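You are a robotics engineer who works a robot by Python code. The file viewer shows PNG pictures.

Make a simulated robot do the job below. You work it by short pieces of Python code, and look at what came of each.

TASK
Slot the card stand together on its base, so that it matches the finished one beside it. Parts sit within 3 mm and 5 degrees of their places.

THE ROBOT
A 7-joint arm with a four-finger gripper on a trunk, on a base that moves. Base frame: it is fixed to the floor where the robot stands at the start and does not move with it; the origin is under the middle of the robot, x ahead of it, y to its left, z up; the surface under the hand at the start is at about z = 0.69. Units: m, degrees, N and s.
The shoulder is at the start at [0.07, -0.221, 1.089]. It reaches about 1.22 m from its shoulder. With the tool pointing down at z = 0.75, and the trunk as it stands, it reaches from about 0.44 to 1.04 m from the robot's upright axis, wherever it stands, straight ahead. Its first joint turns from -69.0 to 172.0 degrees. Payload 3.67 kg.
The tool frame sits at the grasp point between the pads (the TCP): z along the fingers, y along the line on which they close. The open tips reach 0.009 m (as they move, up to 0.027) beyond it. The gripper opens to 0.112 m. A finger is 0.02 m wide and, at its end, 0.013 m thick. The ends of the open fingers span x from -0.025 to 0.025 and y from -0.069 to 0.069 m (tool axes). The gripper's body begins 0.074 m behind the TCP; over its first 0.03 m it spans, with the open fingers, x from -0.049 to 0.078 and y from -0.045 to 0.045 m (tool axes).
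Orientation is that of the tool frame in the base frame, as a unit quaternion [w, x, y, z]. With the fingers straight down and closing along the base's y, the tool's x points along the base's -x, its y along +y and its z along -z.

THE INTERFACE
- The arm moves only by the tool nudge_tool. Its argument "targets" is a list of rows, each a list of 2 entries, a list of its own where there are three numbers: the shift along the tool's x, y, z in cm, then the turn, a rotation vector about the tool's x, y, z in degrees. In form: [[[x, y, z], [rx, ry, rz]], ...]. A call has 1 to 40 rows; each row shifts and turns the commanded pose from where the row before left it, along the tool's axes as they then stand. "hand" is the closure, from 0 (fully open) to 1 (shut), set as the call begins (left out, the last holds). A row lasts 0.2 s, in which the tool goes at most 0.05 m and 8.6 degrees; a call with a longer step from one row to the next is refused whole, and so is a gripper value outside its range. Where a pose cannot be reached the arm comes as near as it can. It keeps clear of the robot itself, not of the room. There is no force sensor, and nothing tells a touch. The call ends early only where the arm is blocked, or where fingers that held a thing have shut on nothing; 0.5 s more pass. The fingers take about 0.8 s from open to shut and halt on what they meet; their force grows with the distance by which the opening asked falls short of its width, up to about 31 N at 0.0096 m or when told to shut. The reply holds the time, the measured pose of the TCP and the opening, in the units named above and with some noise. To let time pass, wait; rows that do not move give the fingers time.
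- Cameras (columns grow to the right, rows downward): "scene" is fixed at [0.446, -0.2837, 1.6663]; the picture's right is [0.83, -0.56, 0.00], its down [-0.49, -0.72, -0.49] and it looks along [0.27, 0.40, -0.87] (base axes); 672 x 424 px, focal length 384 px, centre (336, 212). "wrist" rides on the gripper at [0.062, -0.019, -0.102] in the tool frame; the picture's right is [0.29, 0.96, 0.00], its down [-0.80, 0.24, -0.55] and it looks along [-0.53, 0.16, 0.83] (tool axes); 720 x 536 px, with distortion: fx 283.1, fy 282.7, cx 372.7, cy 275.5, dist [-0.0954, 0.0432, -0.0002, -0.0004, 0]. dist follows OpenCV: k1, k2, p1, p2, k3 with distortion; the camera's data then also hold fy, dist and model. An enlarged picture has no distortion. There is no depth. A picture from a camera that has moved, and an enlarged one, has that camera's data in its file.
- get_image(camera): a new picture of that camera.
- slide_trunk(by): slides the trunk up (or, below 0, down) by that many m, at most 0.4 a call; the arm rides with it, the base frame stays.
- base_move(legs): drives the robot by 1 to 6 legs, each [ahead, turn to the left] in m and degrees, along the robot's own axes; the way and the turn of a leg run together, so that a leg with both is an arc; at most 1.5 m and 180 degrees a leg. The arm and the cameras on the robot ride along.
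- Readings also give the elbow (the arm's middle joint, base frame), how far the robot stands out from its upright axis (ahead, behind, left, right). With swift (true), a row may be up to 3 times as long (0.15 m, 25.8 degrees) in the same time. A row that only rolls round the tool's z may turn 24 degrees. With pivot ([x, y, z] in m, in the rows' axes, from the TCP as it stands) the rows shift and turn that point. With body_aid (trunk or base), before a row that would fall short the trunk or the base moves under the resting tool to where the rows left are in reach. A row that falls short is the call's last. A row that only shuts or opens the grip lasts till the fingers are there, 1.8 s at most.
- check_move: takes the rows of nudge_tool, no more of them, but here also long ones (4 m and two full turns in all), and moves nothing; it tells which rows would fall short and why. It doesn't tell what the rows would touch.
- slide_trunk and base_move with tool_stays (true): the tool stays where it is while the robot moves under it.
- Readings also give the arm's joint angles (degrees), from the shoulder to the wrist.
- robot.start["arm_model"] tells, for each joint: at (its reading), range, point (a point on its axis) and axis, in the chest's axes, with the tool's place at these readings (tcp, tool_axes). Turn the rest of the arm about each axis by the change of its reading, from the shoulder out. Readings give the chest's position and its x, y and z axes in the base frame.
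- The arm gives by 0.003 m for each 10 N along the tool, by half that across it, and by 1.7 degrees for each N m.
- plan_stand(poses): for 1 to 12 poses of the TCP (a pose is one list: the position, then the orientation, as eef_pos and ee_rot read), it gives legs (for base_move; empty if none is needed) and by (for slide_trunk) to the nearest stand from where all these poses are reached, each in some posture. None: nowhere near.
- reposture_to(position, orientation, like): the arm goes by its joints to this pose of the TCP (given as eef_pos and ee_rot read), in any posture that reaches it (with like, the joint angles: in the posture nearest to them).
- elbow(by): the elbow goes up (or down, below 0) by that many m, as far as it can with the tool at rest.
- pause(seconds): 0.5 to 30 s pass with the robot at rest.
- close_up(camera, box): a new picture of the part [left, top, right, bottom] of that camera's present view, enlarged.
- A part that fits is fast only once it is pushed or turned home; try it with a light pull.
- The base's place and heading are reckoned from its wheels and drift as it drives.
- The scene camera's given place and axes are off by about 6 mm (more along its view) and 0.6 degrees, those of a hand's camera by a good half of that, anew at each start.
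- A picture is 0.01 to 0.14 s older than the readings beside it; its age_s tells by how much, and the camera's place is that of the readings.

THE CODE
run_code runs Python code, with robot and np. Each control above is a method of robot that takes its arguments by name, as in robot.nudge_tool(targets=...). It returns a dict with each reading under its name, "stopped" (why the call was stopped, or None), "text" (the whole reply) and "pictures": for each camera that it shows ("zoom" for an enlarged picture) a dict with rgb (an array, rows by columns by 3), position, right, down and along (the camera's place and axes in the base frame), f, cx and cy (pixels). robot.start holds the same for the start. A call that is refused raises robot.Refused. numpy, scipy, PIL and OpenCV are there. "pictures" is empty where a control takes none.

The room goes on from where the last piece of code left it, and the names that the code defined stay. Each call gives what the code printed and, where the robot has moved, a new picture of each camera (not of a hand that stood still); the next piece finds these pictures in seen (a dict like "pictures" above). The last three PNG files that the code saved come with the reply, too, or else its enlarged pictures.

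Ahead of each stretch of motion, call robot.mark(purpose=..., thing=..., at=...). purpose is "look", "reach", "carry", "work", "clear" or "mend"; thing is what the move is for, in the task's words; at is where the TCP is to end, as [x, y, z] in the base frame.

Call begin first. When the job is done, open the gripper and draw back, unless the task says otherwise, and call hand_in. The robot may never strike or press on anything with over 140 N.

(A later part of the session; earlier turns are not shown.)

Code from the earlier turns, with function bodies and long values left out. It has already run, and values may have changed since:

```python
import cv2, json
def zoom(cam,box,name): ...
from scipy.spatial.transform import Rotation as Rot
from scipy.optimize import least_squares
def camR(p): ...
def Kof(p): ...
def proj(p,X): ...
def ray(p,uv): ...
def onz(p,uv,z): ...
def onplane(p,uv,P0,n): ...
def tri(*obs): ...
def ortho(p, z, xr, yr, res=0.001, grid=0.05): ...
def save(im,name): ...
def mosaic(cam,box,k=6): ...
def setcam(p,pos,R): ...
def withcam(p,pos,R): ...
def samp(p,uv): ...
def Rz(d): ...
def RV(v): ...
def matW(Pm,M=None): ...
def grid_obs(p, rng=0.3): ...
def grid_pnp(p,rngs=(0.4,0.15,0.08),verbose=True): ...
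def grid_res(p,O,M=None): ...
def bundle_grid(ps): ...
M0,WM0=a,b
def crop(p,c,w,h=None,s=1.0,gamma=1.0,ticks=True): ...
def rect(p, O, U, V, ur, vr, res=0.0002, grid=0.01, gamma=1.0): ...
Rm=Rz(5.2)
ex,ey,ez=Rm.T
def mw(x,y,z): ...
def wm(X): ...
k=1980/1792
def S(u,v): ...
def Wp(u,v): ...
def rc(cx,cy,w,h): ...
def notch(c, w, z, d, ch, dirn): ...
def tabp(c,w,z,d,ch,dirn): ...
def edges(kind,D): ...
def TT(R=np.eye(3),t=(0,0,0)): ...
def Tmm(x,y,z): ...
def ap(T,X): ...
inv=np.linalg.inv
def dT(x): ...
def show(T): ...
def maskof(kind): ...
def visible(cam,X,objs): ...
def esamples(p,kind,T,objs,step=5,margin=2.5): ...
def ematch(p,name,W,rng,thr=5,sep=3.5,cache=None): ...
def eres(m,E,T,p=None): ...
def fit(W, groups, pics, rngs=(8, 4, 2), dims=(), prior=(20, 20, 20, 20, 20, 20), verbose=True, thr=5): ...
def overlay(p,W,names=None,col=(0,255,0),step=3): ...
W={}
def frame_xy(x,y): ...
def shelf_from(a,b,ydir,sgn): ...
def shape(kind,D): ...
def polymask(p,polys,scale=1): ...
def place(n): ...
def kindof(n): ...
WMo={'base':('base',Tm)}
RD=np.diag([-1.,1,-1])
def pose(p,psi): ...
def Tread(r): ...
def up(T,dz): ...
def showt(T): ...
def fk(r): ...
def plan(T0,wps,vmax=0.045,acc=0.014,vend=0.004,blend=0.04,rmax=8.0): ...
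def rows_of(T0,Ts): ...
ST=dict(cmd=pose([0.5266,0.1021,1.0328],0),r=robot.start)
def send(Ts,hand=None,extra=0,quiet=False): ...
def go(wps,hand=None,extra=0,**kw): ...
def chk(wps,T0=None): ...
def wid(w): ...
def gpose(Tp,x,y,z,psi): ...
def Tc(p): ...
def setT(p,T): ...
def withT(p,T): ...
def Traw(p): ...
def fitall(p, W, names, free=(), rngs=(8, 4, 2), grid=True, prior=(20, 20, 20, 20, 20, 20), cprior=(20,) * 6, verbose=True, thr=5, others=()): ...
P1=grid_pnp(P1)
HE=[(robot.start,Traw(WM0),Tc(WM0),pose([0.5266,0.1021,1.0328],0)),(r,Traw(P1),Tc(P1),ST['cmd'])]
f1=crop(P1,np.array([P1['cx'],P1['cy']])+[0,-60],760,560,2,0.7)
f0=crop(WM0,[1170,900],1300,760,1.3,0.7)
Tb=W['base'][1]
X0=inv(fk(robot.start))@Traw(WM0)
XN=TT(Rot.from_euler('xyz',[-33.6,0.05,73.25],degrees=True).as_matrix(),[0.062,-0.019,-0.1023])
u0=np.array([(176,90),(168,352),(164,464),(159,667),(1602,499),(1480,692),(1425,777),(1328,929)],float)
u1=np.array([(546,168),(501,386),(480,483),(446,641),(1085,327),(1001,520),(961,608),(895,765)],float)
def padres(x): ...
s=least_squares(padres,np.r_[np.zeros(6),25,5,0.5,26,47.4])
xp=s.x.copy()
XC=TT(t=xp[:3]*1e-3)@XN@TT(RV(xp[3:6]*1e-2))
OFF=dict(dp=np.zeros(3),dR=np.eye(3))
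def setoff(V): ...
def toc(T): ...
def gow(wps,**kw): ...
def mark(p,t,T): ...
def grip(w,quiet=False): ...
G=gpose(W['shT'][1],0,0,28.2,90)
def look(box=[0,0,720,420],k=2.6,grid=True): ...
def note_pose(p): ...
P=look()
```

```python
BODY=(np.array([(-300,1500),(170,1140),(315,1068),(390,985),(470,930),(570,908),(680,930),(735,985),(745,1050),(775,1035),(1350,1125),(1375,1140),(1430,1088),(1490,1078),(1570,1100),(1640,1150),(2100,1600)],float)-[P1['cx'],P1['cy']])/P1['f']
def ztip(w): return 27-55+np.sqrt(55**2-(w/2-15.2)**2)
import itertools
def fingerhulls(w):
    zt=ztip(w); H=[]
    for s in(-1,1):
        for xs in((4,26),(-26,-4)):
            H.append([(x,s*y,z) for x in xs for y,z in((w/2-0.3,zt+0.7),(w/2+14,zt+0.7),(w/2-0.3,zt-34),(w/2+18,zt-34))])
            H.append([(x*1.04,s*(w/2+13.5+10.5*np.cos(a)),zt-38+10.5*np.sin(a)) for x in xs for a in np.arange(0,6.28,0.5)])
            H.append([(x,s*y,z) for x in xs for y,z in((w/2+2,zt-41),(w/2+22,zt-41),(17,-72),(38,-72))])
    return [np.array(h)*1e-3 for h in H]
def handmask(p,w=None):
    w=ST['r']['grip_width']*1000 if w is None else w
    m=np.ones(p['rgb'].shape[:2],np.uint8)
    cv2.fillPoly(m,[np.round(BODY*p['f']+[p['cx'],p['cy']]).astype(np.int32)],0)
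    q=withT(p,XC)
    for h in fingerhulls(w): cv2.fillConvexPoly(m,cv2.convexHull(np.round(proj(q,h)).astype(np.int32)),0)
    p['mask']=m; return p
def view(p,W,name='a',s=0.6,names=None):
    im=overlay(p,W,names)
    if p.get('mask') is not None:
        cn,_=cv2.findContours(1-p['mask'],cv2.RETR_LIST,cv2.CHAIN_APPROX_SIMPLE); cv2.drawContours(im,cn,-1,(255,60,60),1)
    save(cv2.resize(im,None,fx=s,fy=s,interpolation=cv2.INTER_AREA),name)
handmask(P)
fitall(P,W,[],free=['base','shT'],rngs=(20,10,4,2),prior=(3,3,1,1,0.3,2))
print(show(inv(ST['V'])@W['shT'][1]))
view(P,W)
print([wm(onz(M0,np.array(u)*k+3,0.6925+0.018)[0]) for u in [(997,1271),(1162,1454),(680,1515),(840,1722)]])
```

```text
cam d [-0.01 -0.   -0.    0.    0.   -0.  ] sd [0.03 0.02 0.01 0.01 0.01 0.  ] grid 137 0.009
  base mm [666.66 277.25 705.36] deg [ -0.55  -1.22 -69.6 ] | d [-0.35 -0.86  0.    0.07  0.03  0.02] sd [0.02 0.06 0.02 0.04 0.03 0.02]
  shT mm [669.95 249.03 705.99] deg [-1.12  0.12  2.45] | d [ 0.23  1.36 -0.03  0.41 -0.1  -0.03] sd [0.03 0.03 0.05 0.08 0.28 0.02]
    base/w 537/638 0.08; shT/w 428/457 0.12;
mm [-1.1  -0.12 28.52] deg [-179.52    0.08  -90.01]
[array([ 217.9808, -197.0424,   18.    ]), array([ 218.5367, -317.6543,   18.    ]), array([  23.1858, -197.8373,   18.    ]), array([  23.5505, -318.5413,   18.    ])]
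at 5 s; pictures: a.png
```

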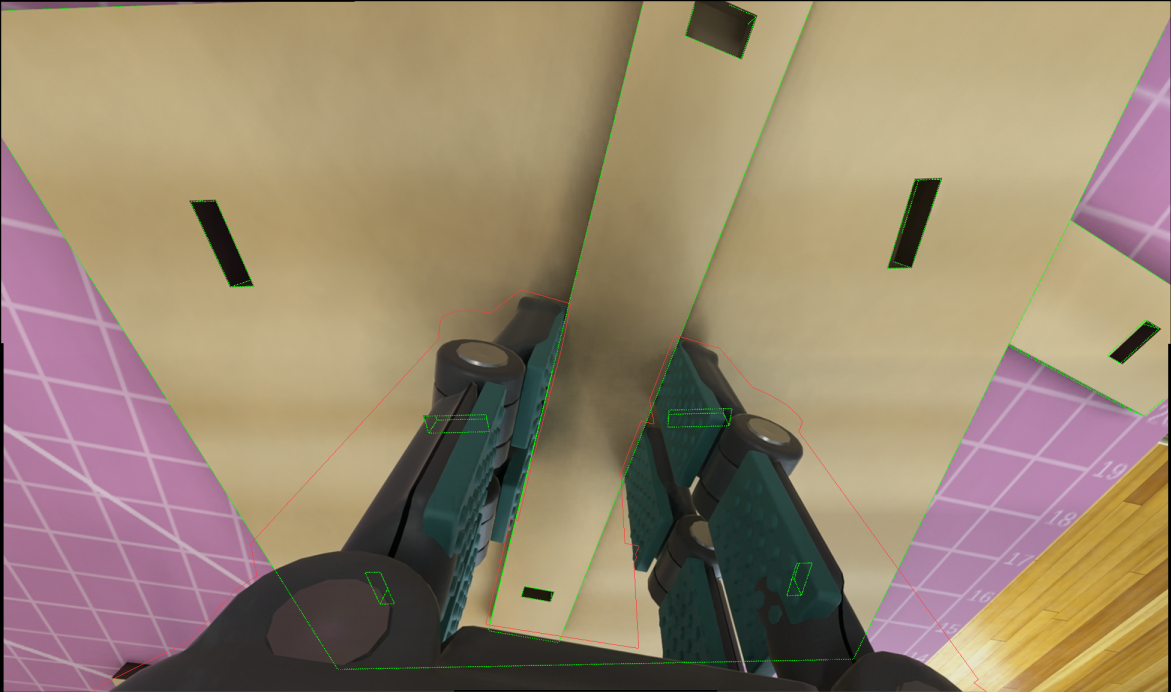

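```python
H=inv(ST['V'])@W['shT'][1]; setoff(ST['V'])
Tp=TT(Rm,mw(201,-256.6,18.0)); G=up(Tp,0.0005)@inv(H)
mark('carry','shelf, off the base onto the tray',G)
gow([up(ST['V'],0.045),up(G,0.04),G],blend=0.03)
W['shT']=('shelf',Tp)
mark('clear','shelf',up(G,0.04))
grip(0.039)
GU=gpose(W['shU'][1],0,120.7-28,28.8,-90); GU=pose([GU[0,3],GU[1,3],0.6925+0.0288],85.72-90)
mark('reach','shelf under the base',GU)
Ts=plan(ST['cmd'],[toc(T) for T in [up(G,0.05),up(GU,0.06),up(GU,0.014)]],blend=0.03)
send(Ts)
P=handmask(look())
fitall(P,W,[],free=['base','shU'],rngs=(10,4,2),prior=(3,3,1,1,0.3,2))
view(P,W)
```

```text
t 7.9 rows 12 stopped None grip 0.0319 | cmd mm [698.93 -42.56 739.02] deg [ 0.08  0.32 95.18] | read mm [703.  -43.3 738.7] deg [ 0.1   0.4  94.94] | j [120.4, 11.4, 32.2, 104.6, -60.6, -39.1, -32.3] chest z 1.0889
t 8.6 rows 1 stopped None grip 0.0384 | cmd mm [698.93 -42.56 739.02] deg [ 0.08  0.32 95.18] | read mm [701.3 -43.6 737.1] deg [ 0.1   0.4  94.94] | j [120.4, 11.5, 32.1, 104.7, -60.7, -39.0, -32.2] chest z 1.0888
t 13.3 rows 18 stopped None grip 0.0384 | cmd mm [509.99 177.17 734.79] deg [ 0.16  0.03 -4.29] | read mm [509.7 175.5 735.9] deg [ 0.34  0.24 -4.01] | j [123.2, -9.8, 44.0, 113.7, -65.8, -33.9, 100.1] chest z 1.0888
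grid 127 0.01
cmd mm [509.99 177.17 734.79] deg [ 0.16  0.03 -4.29] 
raw mm [510.1  177.02 735.26] deg [ 0.18  0.37 -4.26] 
vis mm [507.31 178.34 735.92] deg [ 0.22  0.36 -4.18]
cam d [-0.  0. -0.  0.  0. -0.] sd [0.03 0.02 0.03 0.01 0.01 0.01] grid 127 0.009
  base mm [666.7  277.09 705.43] deg [ -0.5   -1.23 -69.62] | d [ 0.16 -0.02  0.07  0.08 -0.02 -0.03] sd [0.11 0.1  0.17 0.11 0.11 0.11]
  shU mm [604.67 172.15 689.24] deg [-1.67  0.02 85.36] | d [ 0.68 -2.15 -3.59 -2.76  0.02 -0.65] sd [0.2  0.12 0.64 0.73 0.3  0.21]
    base/w 314/332 0.07; shU/w 145/364 0.18;
at 13 s; pictures: scene, wrist, a.png
```

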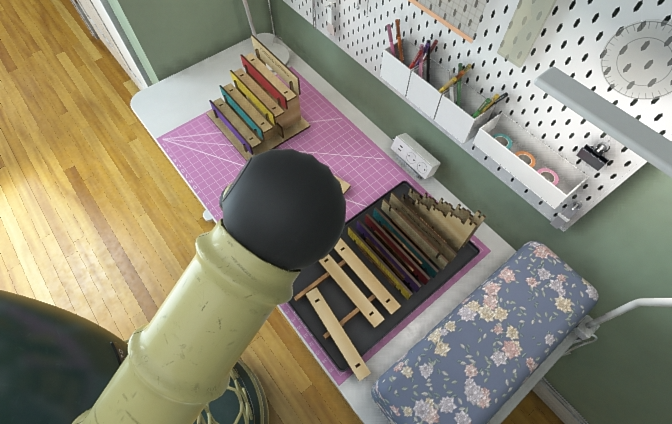

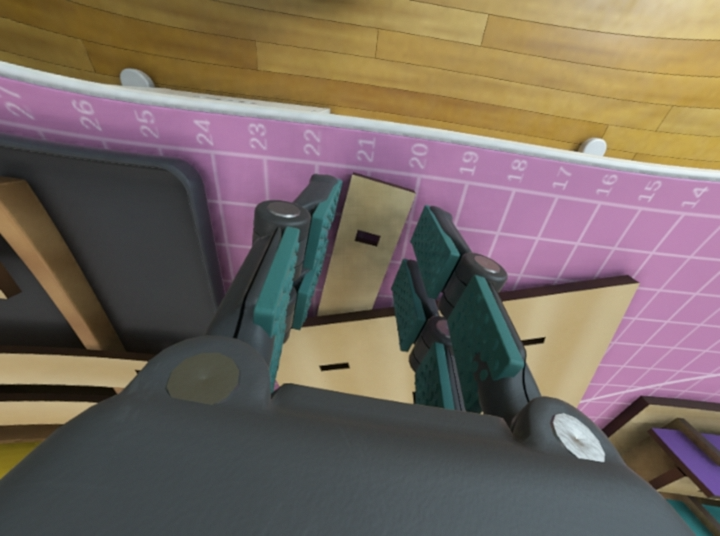

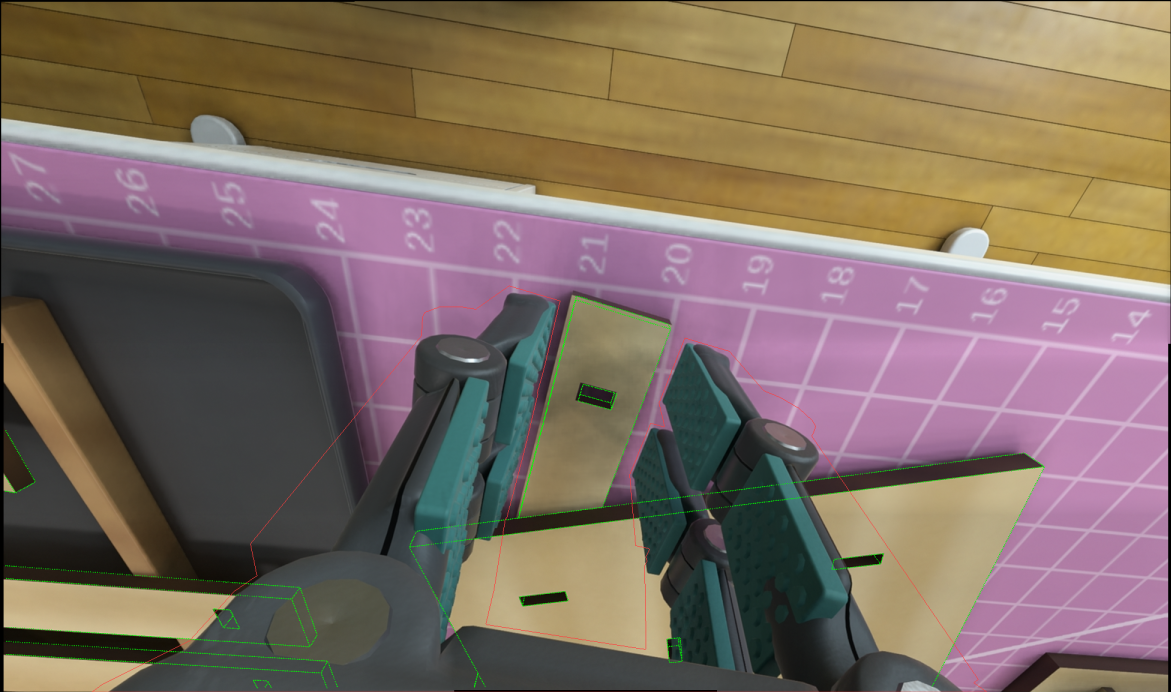

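```python
TS=Tc(M0)
def scene(box,k=6): return setT(mosaic('scene',box,k),TS)
M1=scene([275,180,495,385])
fit(W,['shA','shB','shT','yellow'],[M1],rngs=(12,6,3,2),prior=(5,5,0.1,0.1,0.1,3))
W['shU']=('shelf',TT(Rz(85.72),[0.6015,0.1716,0.6925]))
fit(W,['shU'],[P],rngs=(10,4,2),prior=(3,3,0.02,0.02,0.02,2))
view(M1,W,'a',1); view(crop(P,[700,750],1400,700) | dict(mask=None),W,'b',1)
```

```text
shA mm [ 557.76 -123.82  710.52] deg [ 1.36 -0.37 -0.92] | d [ 0.04  0.01  0.01  0.01  0.   -0.04] sd [0.04 0.08 0.1  0.1  0.1  0.05]
shB mm [645.57 -45.1  710.38] deg [ 0.08 -0.77  5.22] | d [ 0.03  0.05  0.    0.    0.   -0.01] sd [0.05 0.1  0.1  0.1  0.1  0.07]
shT mm [699.63 -42.13 710.51] deg [ 0.   -0.01  4.88] | d [ 0.53 -1.86  0.01  0.01 -0.02 -0.55] sd [0.05 0.1  0.1  0.1  0.1  0.06]
yellow mm [748.68 -35.64 695.78] deg [ 0.15 -0.14  5.26] | d [-0.04  0.04  0.    0.    0.02  0.  ] sd [0.06 0.1  0.1  0.1  0.09 0.05]
shU mm [601.58 171.58 692.5 ] deg [-0.   -0.   85.76] | d [-0.01 -0.08 -0.   -0.   -0.    0.07] sd [0.06 0.02 0.02 0.02 0.02 0.08]
    [('shU', 'w', 254, 368, 0.12)]
at 13 s; pictures: a.png, b.png
```

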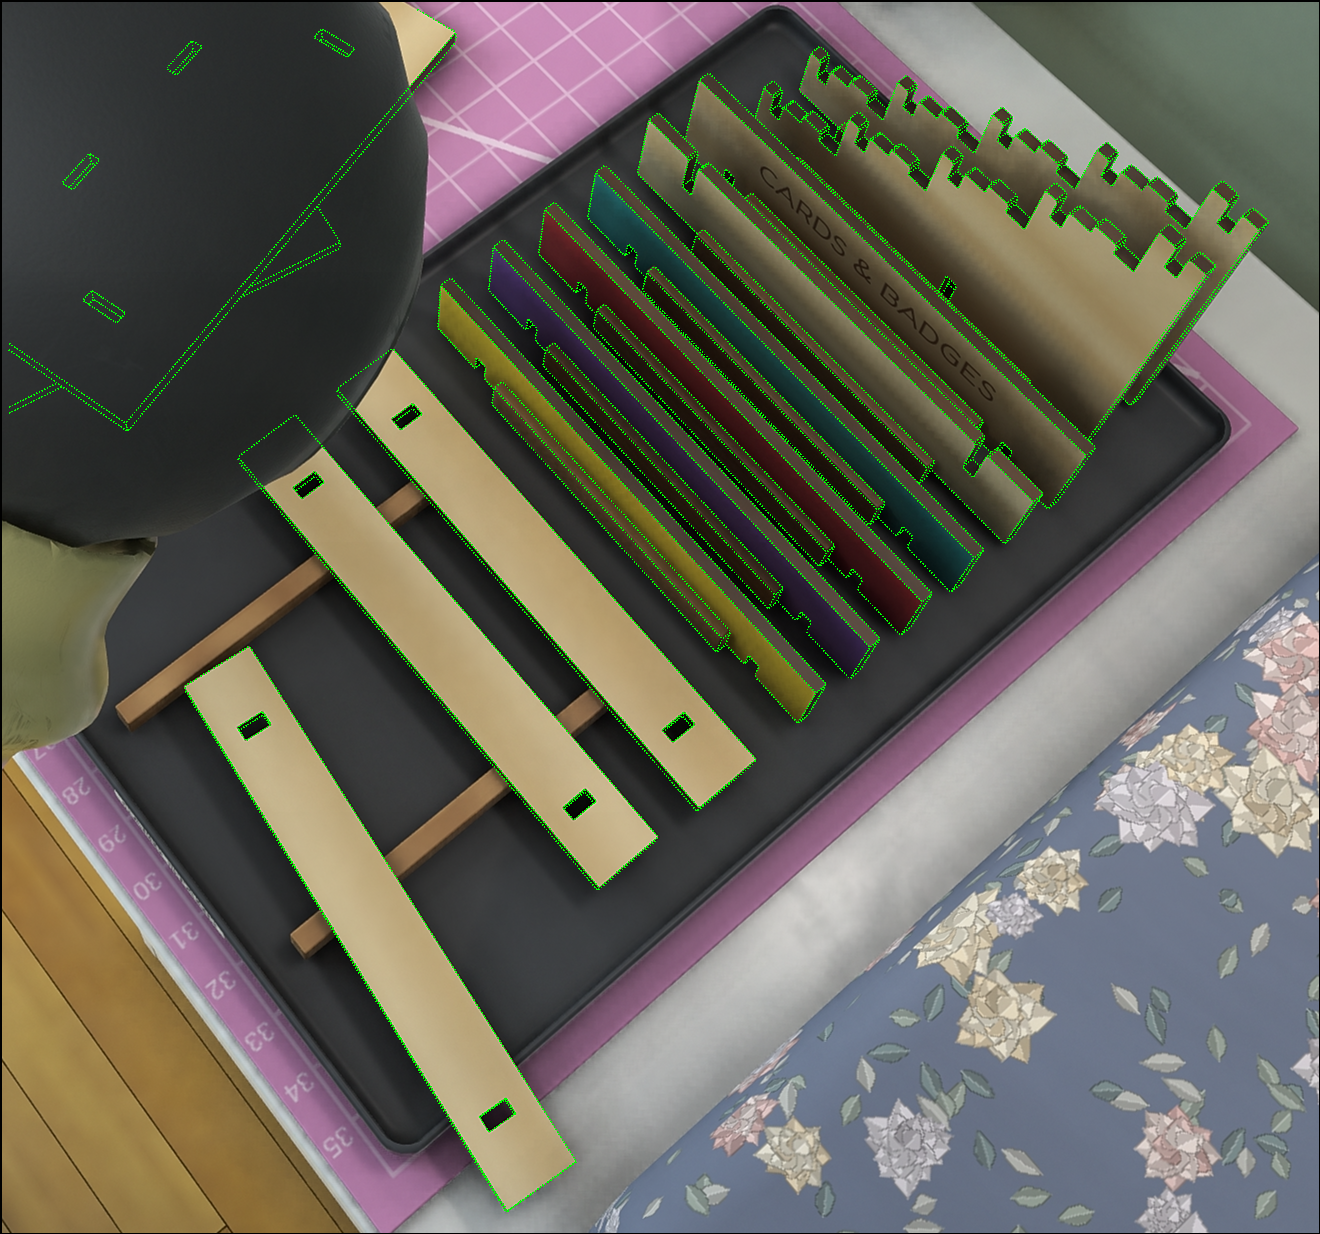

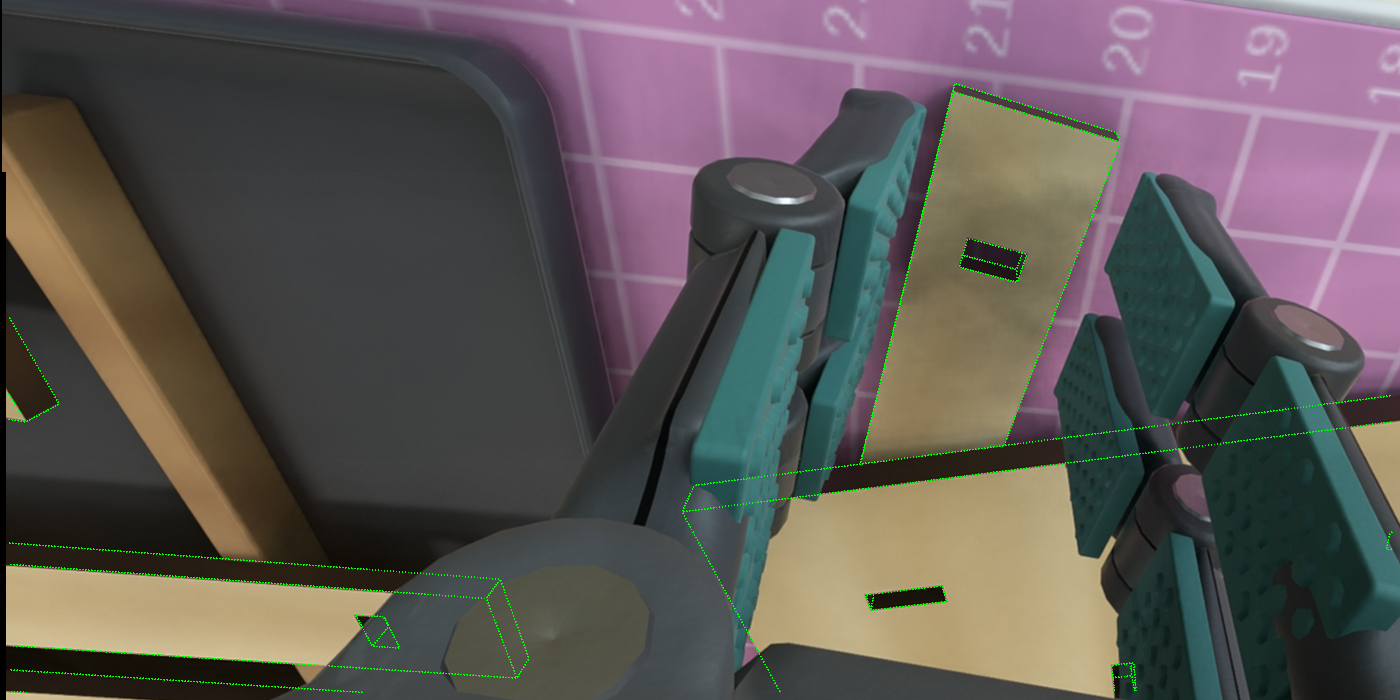

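```python
setoff(ST['V'])
GU=gpose(W['shU'][1],0,120.7-28,28.7,-90)
gow([GU],acc=0.004,vend=0.002)
grip(0.022)
G1=pose(mw(24,-71,28.7),5.2-3.5)
mark('work','shelf, slid out from under the base',G1)
gow([G1],vmax=0.012,acc=0.004,vend=0.003)
HU=inv(GU)@W['shU'][1]
P=handmask(look()); W['shU']=('shelf',ST['V']@HU)
view(P,W)
```

```text
t 14.6 rows 4 stopped None grip 0.0384 | cmd mm [511.82 177.27 720.07] deg [-0.06 -0.34 -4.35] | read mm [512.7 176.9 721. ] deg [ 0.   -0.11 -4.13] | j [122.4, -11.0, 42.9, 113.1, -67.0, -32.9, 101.1] chest z 1.089
t 15.1 rows 1 stopped None grip 0.0319 | cmd mm [511.82 177.27 720.07] deg [-0.06 -0.34 -4.35] | read mm [512.9 176.6 721.1] deg [ 0.   -0.11 -4.13] | j [122.4, -10.9, 42.8, 113.1, -67.0, -32.9, 101.0] chest z 1.089
t 17.0 rows 7 stopped None grip 0.0319 | cmd mm [508.52 127.3  720.07] deg [-0.09 -0.33  1.59] | read mm [509.7 126.8 720.6] deg [-0.23  0.23  1.72] | j [123.2, -7.2, 40.4, 117.7, -71.1, -31.3, 96.6] chest z 1.0888
grid 79 0.006
cmd mm [508.52 127.3  720.07] deg [-0.09 -0.33  1.59] 
raw mm [508.96 127.87 720.68] deg [-0.19  0.15  1.68] 
vis mm [507.03 127.99 721.  ] deg [-0.12  0.15  1.64]
at 17 s; pictures: scene, wrist, a.png
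```

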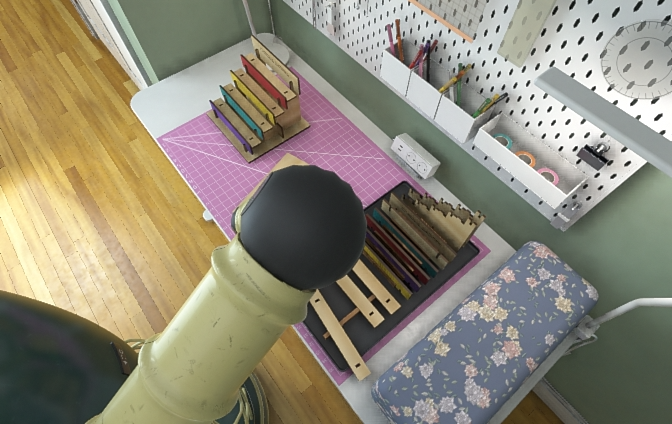

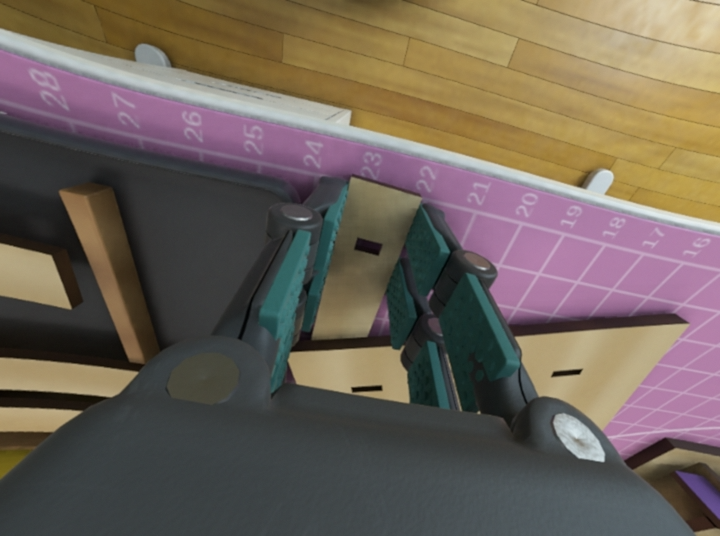

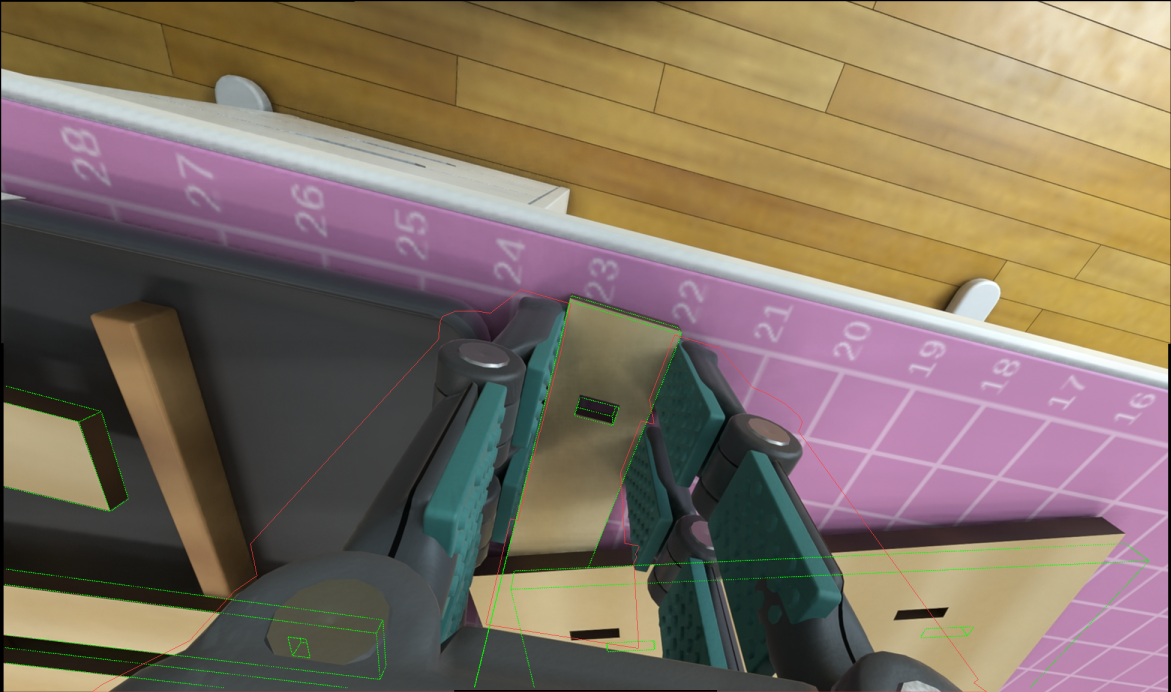

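```python
def init2d(name,p,pts,uvs,s=0.6):
    T0=W[name][1]; pts=np.array(pts,float)*1e-3; uvs=np.array(uvs,float)/s
    mk=lambda x: TT(Rz(x[2])@T0[:3,:3],T0[:3,3]+[x[0]*1e-3,x[1]*1e-3,0])
    sol=least_squares(lambda x:(proj(p,ap(mk(x),pts))-uvs).ravel(),np.zeros(3)); W[name]=(W[name][0],mk(sol.x)); print(sol.x,abs(sol.fun).max())
init2d('base',P,[(-120.8,-130.7,0),(120.8,-130.7,0),(-60.35,-90.4,0),(75.4,-90.4,0)],[(1124,534),(470,596),(921,613),(594,634)])
fitall(P,W,[],free=['base','shU'],rngs=(6,3,2),prior=[(3,3,1,1,1,2),(2,2,.2,.2,.2,1)])
def corners(T): return wm(ap(T,np.array([(-120.8,130.7,-9),(-120.8,-130.7,-9),(120.8,-130.7,-9),(120.8,130.7,-9)])*1e-3))
print(corners(W['base'][1])); print(wm(ap(W['shU'][1],np.array([(16,120.7,0),(-16,120.7,0),(-16,-120.7,0),(16,-120.7,0)])*1e-3)))
print(wm(onz(P,np.array([(5,72),(1165,375)])/0.6,0.69)))
```

```text
[ -4.1178 -11.1752   3.5976] 14.893692234152468
cam d [ 0.   -0.    0.03  0.    0.01  0.01] sd [0.04 0.03 0.08 0.02 0.02 0.02] grid 79 0.007
  base mm [662.56 264.79 705.7 ] deg [ -0.51  -1.4  -66.16] | d [ 1.03 -0.48  0.25 -0.01 -0.3  -0.24] sd [0.83 0.75 0.71 0.28 0.27 0.49]
  shU mm [598.83 130.64 692.19] deg [ 0.14  0.11 91.75] | d [ 0.08  0.79  0.13 -0.02 -0.02  0.18] sd [0.08 0.07 0.15 0.17 0.19 0.09]
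    base/w 121/364 0.80; shU/w 171/212 0.17;
[[ 277.6773  206.4974    0.0974]
 [  29.9832  122.9972    2.4058]
 [ 107.188  -105.8588    8.3132]
 [ 354.882   -22.3586    6.0048]]
[[  -2.7123  -54.0284   -0.0484]
 [  -4.6389  -85.9703    0.0139]
 [ 236.3224 -100.5052   -0.5735]
 [ 238.249   -68.5633   -0.6358]]
[[ -22.726  -219.145    -2.5   ]
 [ -21.337   102.3897   -2.5   ]]
at 17 s; pictures: none, as the robot has not moved
```

```python
setoff(ST['V']); HU=inv(ST['V'])@W['shU'][1]
V=ST['V']; axd=-V[:3,0].copy(); axd[2]=0
pv=ap(W['shU'][1],[0.0162,0.0927,0])
def rotabout(T,pv,rv): return TT(t=pv)@TT(RV(np.radians(rv)))@TT(t=-np.array(pv))@T
G2=up(rotabout(V,pv,-8*axd),0.002)
Ga=TT(t=-0.012*axd)@G2; Gb=TT(t=-0.06*axd-0.006*ey)@G2
print(showt(Gb),wm(Gb[:3,3]),wm(ap(Gb,[-0.025,-0.031,0.027])),wm(ap(Gb,[0,0.031,0.027])))
mark('work','shelf, pulled from under the base',Gb)
gow([Ga,Gb],vmax=0.022,acc=0.008,vend=0.004,blend=0.006)
P=handmask(look()); W['shU']=('shelf',ST['V']@HU)
view(P,W)
```

```text
mm [447.48 124.43 724.96] deg [-8.12  0.15  1.62] [-34.4836 -69.7294  32.4565] [ -11.7452 -105.7231   10.0417] [-32.8878 -42.9027   1.3472]
t 18.4 rows 7 stopped stopped in row 6: the held thing left the tool; the commanded pose is now the measured one grip 0.0214 | cmd mm [448.97 123.74 724.03] deg [-8.09 -0.33  1.57] | read mm [454.7 124.7 725.5] deg [-8.04 -0.35  1.52] | j [126.6, -13.7, 42.3, 121.0, -68.9, -35.2, 102.8] chest z 1.0887
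grid 39 0.01
cmd mm [448.97 123.74 724.03] deg [-8.09 -0.33  1.57] 
raw mm [454.14 125.08 724.14] deg [-8.09 -0.37  1.34] 
vis mm [451.76 125.75 724.5 ] deg [-8.1  -0.41  1.46]
at 18 s; pictures: scene, wrist, a.png
```

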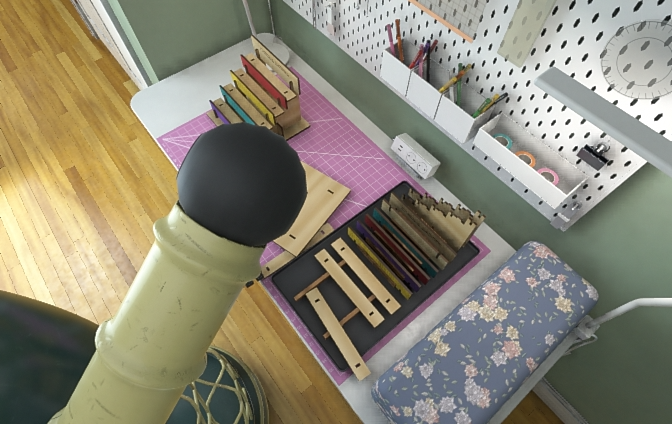

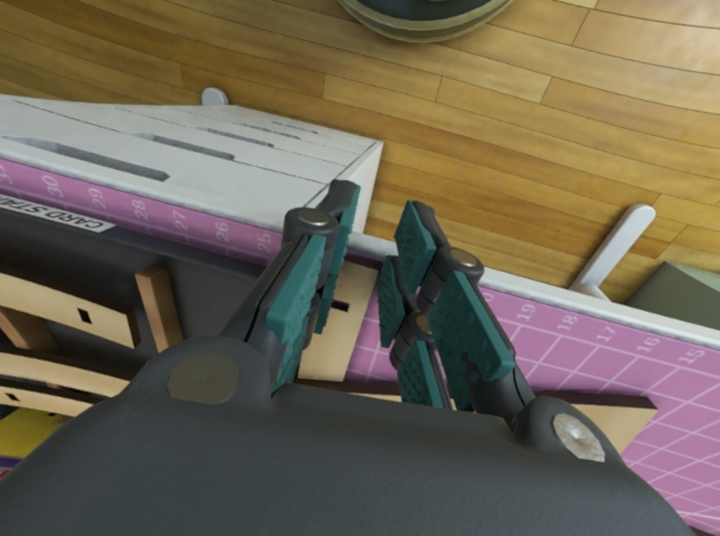

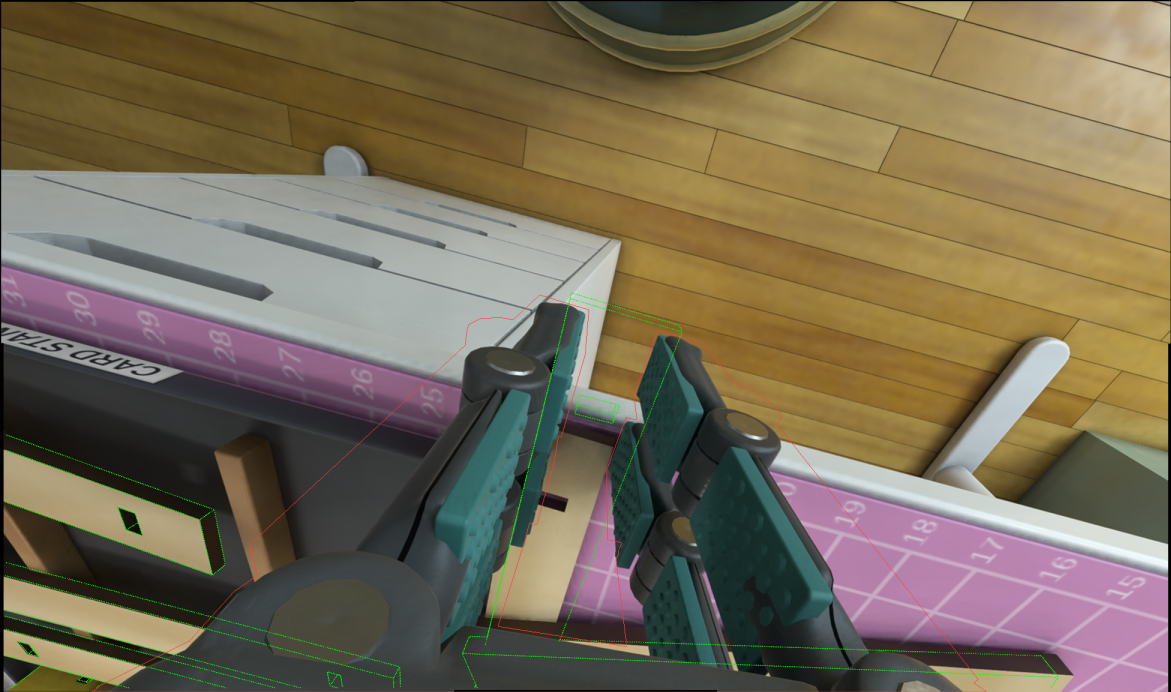

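```python
print(ST['r']['text']); print(showt(fk(ST['r'])))
ST['cmd']=toc(ST['V'])
M2=scene([245,150,357,290])
view(M2,W,'a',1.5)
```

```text
t: 18.4
eef_pos: [0.4547, 0.1247, 0.7255]
ee_rot: [0.004, -0.013, 0.997, -0.07]
grip_width: 0.0214
joint angles: [126.6, -13.7, 42.3, 121.0, -68.9, -35.2, 102.8]
elbow: [0.4872, -0.0757, 1.3625]
joints allow a turn about the tool's z of: [30.0, -280.0]
trunk travel left (down, up): [-0.537, 0.303]
robot x, y, heading: [-0.0021, 0.0002, 0.2]
stands out: [0.574, 0.28, 0.3, 0.302]
chest position: [0.0002, -0.0009, 1.0887]
chest axes: [[1.0, 0.0, 0.0], [0.0, 1.0, 0.0], [0.0, 0.0, 1.0]]
stopped in row 6: the held thing left the tool; the commanded pose is now the measured one
mm [455.79 124.02 724.21] deg [-8.07 -0.39  1.51]
at 18 s; pictures: a.png
```

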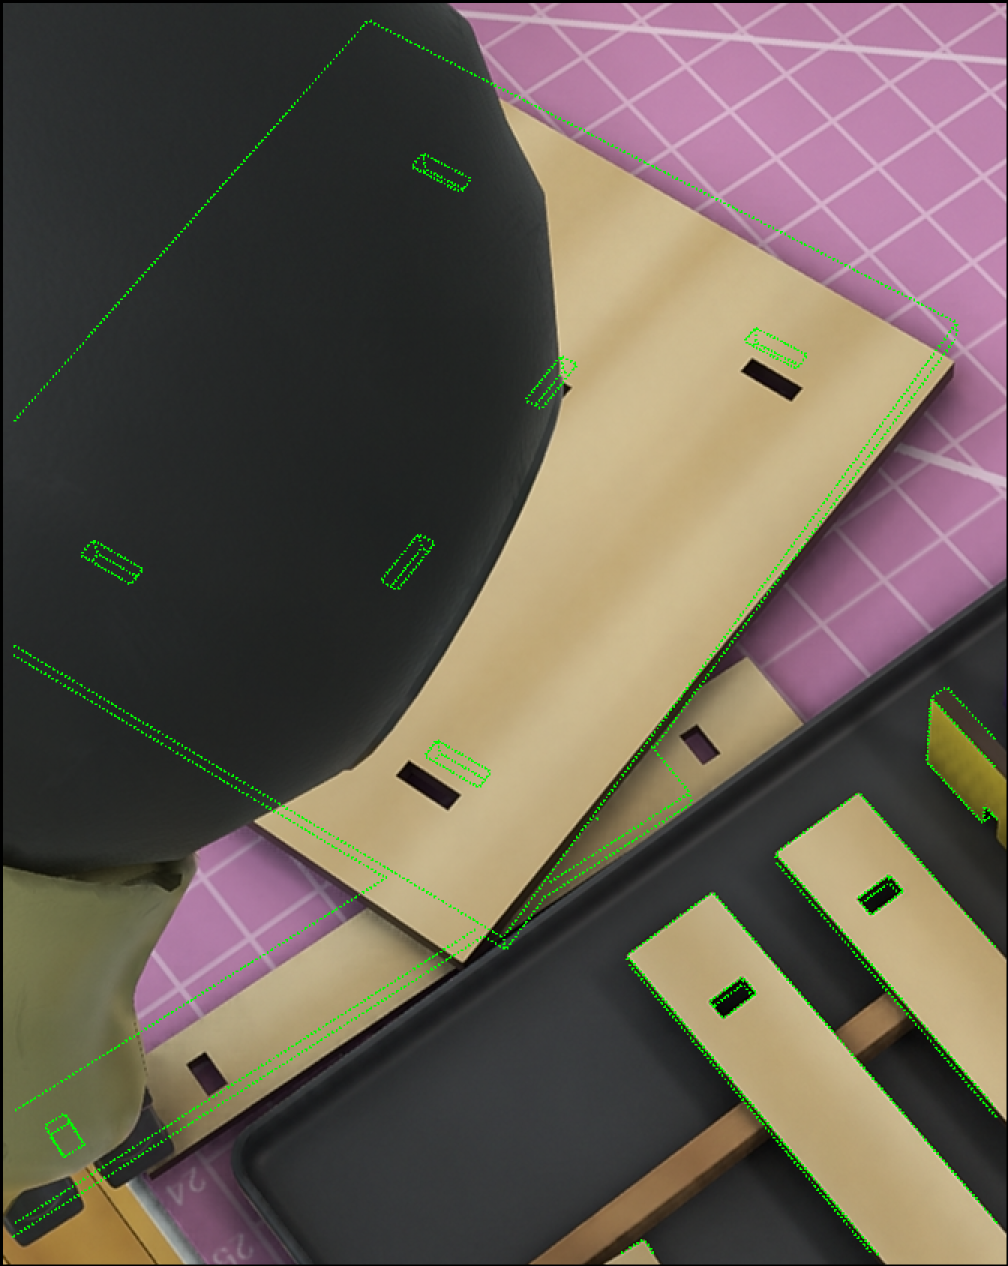

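```python
init2d('base',M2,[(120.8,130.7,0),(120.8,-130.7,0),(75.4,90.4,0),(75.4,-90.4,0)],[(954,364),(464,962),(772,380),(428,785)],1.5)
W['shU']=('shelf',TT(Rz(91.7),[0.59,0.125,0.6925]))
init2d('shU',M2,[(0,90.4,6),(0,-90.4,6)],[(207,1074),(700,744)],1.5)
polymask(M2,[[(0,0),(470,0),(550,190),(570,400),(540,500),(420,720),(350,780),(200,855),(145,1000),(178,1150),(60,1250),(0,1250)]],1/1.5)
fit(W,['base','shU'],[M2,P],rngs=(6,3,2),prior=(3,3,1,1,1,2))
print(corners(W['base'][1])); print(wm(ap(W['shU'][1],np.array([(16,120.7,0),(-16,120.7,0),(-16,-120.7,0),(16,-120.7,0)])*1e-3)))
print(corners(WMo['base'][1])); print(wm(ST['V'][:3,3]))
```

```text
[-6.1033 -4.3891 -2.8772] 1.2959620629889343
[-1.9175 -2.7205  1.5554] 0.248056269797587
base mm [656.67 261.25 705.03] deg [ -0.35  -1.25 -69.04] | d [-0.74  0.5  -0.65  0.27  0.27 -0.  ] sd [0.06 0.07 0.11 0.06 0.05 0.05]
    [('base', 's', 363, 428, 0.07), ('base', 'w', 83, 136, 0.08)]
shU mm [587.97 122.54 692.49] deg [ 0.01 -0.17 93.22] | d [ 0.27  0.09 -0.01  0.01 -0.29 -0.06] sd [0.08 0.09 0.19 0.16 0.55 0.08]
    [('shU', 's', 244, 315, 0.17), ('shU', 'w', 125, 151, 0.06)]
[[ 279.2237  199.0831    0.1011]
 [  27.6491  128.1068    1.7024]
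 [  93.266  -104.3525    6.9617]
 [ 344.8405  -33.3762    5.3604]]
[[ -14.8138  -64.1911    0.0514]
 [ -15.9184  -96.1719   -0.0413]
 [ 225.3378 -104.5046   -0.0644]
 [ 226.4424  -72.5239    0.0283]]
[[163.8199 507.8974  -0.3705]
 [163.8018 246.4975  -0.6087]
 [405.4017 246.481   -0.8937]
 [405.4197 507.8809  -0.6555]]
[-30.1036 -68.8045  32.0032]
at 18 s; pictures: none, as the robot has not moved
```

```python
im=P['rgb'].copy(); im=(255*(im/255.)**0.6).astype(np.uint8)
im2=(255*(M2['rgb']/255.)**0.6).astype(np.uint8)
xf=wm(onz(M0,np.array([(580,1450),(880,1862)])*k+3,0.6925+0.012)); print(xf)
def rimline(z,ins=0,R=20):
    a=np.radians(np.linspace(180,90,20)); x0=xf[:,0].mean()
    pts=[(x0+ins,y,z) for y in np.arange(-260,-106-R,2)]+[(x0+R+(R-ins)*np.cos(t),-106.3-R+(R-ins)*np.sin(t),z) for t in a]+[(x,-106.3-ins,z) for x in np.arange(x0+R,250,2)]
    return np.array([mw(*q) for q in pts])
for z,col in((12,(0,255,0)),(16,(255,255,0))):
    for I,p in((im,P),(im2,M2)):
        for u in proj(p,rimline(z,1.5,14)): cv2.circle(I,(int(u[0]),int(u[1])),0,col,-1)
save(cv2.resize(im[450:900,0:800],None,fx=1.8,fy=1.8,interpolation=cv2.INTER_CUBIC),'a')
from scipy.optimize import minimize
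def simpush(s,dirs,n=1.0):
    cs=corners(W['base'][1])[:,:2]; c=cs.mean(0); e=(cs[3]-cs[2])/np.linalg.norm(cs[3]-cs[2]); q=(cs[2]+cs[3])/2+s*e; print('contact',q.round(1))
    for L_,ang in dirs:
        v=np.array([np.cos(np.radians(ang)),np.sin(np.radians(ang))])
        for i in range(L_):
            sup=cs[[0,2]] if cs[2,1]<-66 else cs
            J=lambda r_:np.c_[-r_[:,1],r_[:,0]]
            ws=np.linspace(-0.02,0.02,2001); w=ws[np.argmin([np.linalg.norm(v+w_*J(sup-q),axis=1).sum() for w_ in ws])]
            vv=v+w*J(sup-q); F=(vv/np.linalg.norm(vv,axis=1,keepdims=True)).sum(0)
            cs=cs+v+w*J(cs-q); q=q+v
        e=cs[3]-cs[2]; print(s,L_,ang,'q',q.round(0),'P,NL,C',cs[:3].round(0).tolist(),'c',cs.mean(0).round(0),'edge',np.degrees(np.arctan2(e[1],e[0])).round(1),'F',np.degrees(np.arctan2(F[1],F[0])).round(0))
for s_ in(-40,-60):
    for an in(100,115,130): simpush(s_,[(36,an),(14,an)])
```

```text
[[   5.1557 -140.5563   12.    ]
 [   1.2798 -374.8683   12.    ]]
contact [180.6 -79.7]
-40 36 100 q [174. -44.] P,NL,C [[281.0, 232.0], [27.0, 168.0], [86.0, -66.0]] c [183.  83.] edge 14.2 F 93.0
-40 14 100 q [172. -30.] P,NL,C [[282.0, 244.0], [28.0, 184.0], [84.0, -51.0]] c [183.  96.] edge 13.4 F 92.0
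contact [180.6 -79.7]
-40 36 115 q [165. -47.] P,NL,C [[281.0, 225.0], [25.0, 170.0], [77.0, -66.0]] c [179.  79.] edge 12.3 F 99.0
-40 14 115 q [159. -34.] P,NL,C [[282.0, 235.0], [26.0, 186.0], [70.0, -51.0]] c [176.  92.] edge 10.7 F 101.0
contact [180.6 -79.7]
-40 36 130 q [157. -52.] P,NL,C [[281.0, 217.0], [24.0, 169.0], [68.0, -69.0]] c [175.  74.] edge 10.6 F 103.0
-40 14 130 q [148. -41.] P,NL,C [[282.0, 223.0], [23.0, 184.0], [59.0, -55.0]] c [170.  84.] edge 8.5 F 112.0
contact [161.3 -85.2]
-60 36 100 q [155. -50.] P,NL,C [[285.0, 229.0], [30.0, 169.0], [86.0, -66.0]] c [186.  82.] edge 13.4 F 89.0
-60 14 100 q [153. -36.] P,NL,C [[288.0, 240.0], [33.0, 185.0], [83.0, -51.0]] c [186.  95.] edge 12.1 F 88.0
contact [161.3 -85.2]
-60 36 115 q [146. -53.] P,NL,C [[284.0, 223.0], [28.0, 170.0], [77.0, -67.0]] c [180.  78.] edge 11.7 F 95.0
-60 14 115 q [140. -40.] P,NL,C [[287.0, 231.0], [29.0, 186.0], [70.0, -52.0]] c [179.  89.] edge 9.8 F 98.0
contact [161.3 -85.2]
-60 36 130 q [138. -58.] P,NL,C [[283.0, 214.0], [25.0, 167.0], [69.0, -70.0]] c [176.  72.] edge 10.3 F 100.0
-60 14 130 q [129. -47.] P,NL,C [[284.0, 219.0], [25.0, 182.0], [59.0, -57.0]] c [172.  81.] edge 8.1 F 111.0
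at 18 s; pictures: a.png
```

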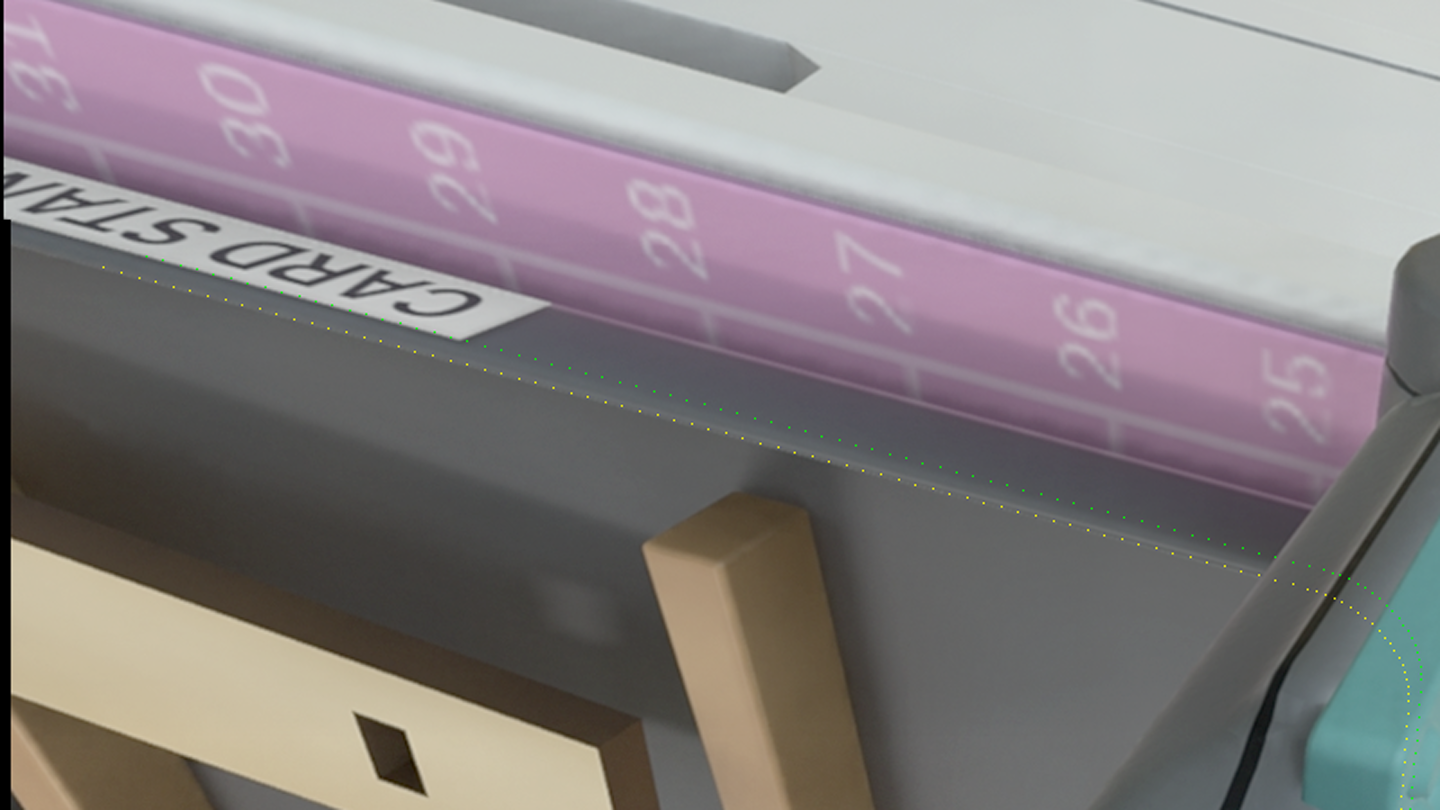

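```python
Rp=Rm@Rot.from_euler('x',-14,degrees=True).as_matrix()@RD
tp=np.array([25,21.4/2+13.5,26.8])*1e-3
def pushpose(x,y,z): return TT(Rp,mw(x,y,z)-Rp@tp)
A=pushpose(178,-85,8.3)
mark('mend','base, to be pushed off the shelf',A)
gow([up(ST['V'],0.035),up(A,0.035),up(A,0.014)],blend=0.025)
P=handmask(look())
print(wm(ap(ST['V'],tp)))
view(P,W)
```

```text
t 20.8 rows 10 stopped None grip 0.0214 | cmd mm [688.4  113.13 745.73] deg [-14.    -0.48   5.15] | read mm [690.6 112.3 742.9] deg [-14.14   0.17   5.06] | j [116.6, -5.7, 40.6, 93.4, -60.7, -55.9, 69.9] chest z 1.0889
grid 11 0.075
cmd mm [688.4  113.13 745.73] deg [-14.    -0.48   5.15] 
raw mm [689.51 114.04 742.7 ] deg [-14.    -0.05   5.01] 
vis mm [687.48 116.24 744.67] deg [-16.97   0.4    4.98]
[178.6209 -84.2174  19.6495]
at 21 s; pictures: scene, wrist, a.png
```

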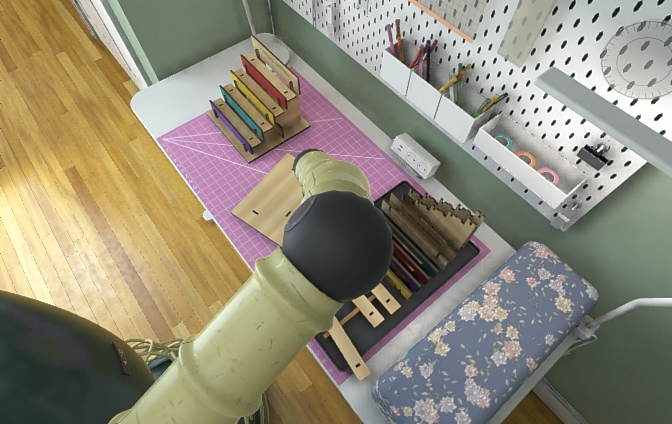

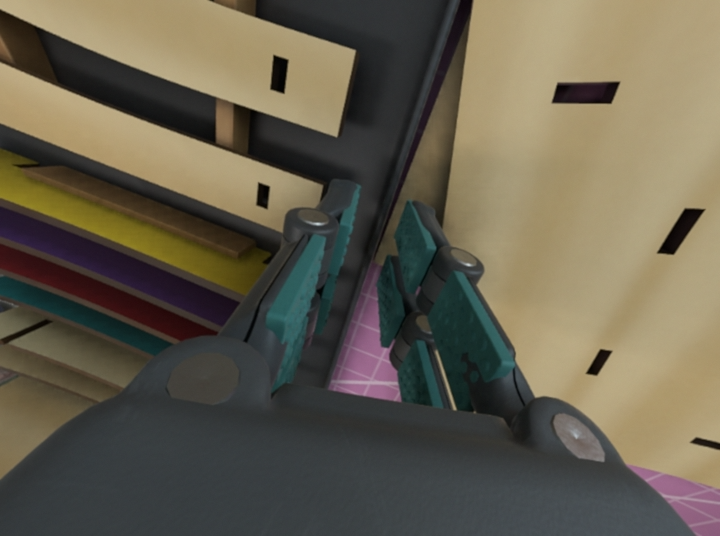

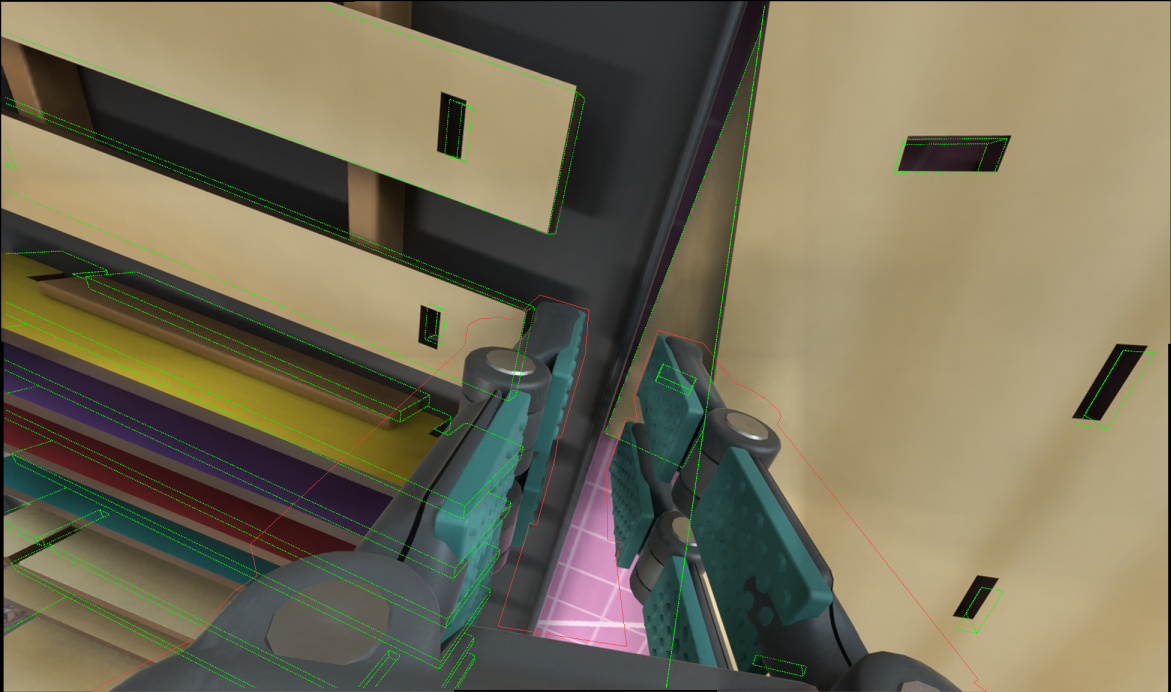

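```python
HE.pop(); OFF['raw']=np.array([-0.002,0.001,0.0005])
def guess(p): return setT(p,TT(t=OFF['raw'])@Traw(p)@inv(XN)@XC)
def grid_pnp(p,rngs=(0.25,0.1),verbose=False):
    q=dict(p); C0=Tc(p); x=np.zeros(6)
    for rng in rngs:
        O=grid_obs(q,rng)
        if len(O)<4: q['gobs']=np.zeros((0,4)); return q
        for sc in (rng*8,rng*2,0.05):
            w=1/np.sqrt(1+(grid_res(withT(q,C0@dT(x)),O)/sc)**2)/0.05
            x=least_squares(lambda x:np.r_[grid_res(withT(q,C0@dT(x)),O)*w,x/[1.5,1.5,1.5,.25,.25,.25]],x).x
        setT(q,C0@dT(x))
    q['gobs']=O; return q
def look(names=(),box=[0,0,720,420],k=2.6):
    p=handmask(guess(mosaic('wrist',box,k))); p=grid_pnp(p); n=len(p['gobs'])
    print('grid',n,np.median(abs(grid_res(p,p['gobs']))).round(3) if n else '')
    if names and n<60: fitall(p,W,names,rngs=(16,8,4,2),grid=n>3,cprior=(1.5,1.5,1.5,.05,.05,.05))
    note_pose(p); return p
guess(P); P=grid_pnp(P); fitall(P,W,['base','shB','shT','yellow'],rngs=(16,8,4,2),cprior=(1.5,1.5,1.5,.05,.05,.05)); note_pose(P); print(wm(ap(ST['V'],tp)))
```

```text
cam d [-0.12  0.26 -0.62  0.17  0.06 -0.04] sd [0.03 0.03 0.01 0.02 0.01 0.01] grid 11 0.05
    base/w 222/564 0.27; shB/w 371/486 0.14; shT/w 427/585 0.14; yellow/w 270/279 0.31;
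cmd mm [688.4  113.13 745.73] deg [-14.    -0.48   5.15] 
raw mm [689.51 114.04 742.7 ] deg [-14.    -0.05   5.01] 
vis mm [688.3  113.77 742.92] deg [-14.02   0.1    4.96]
[179.3991 -85.082   18.6036]
at 21 s; pictures: none, as the robot has not moved
```

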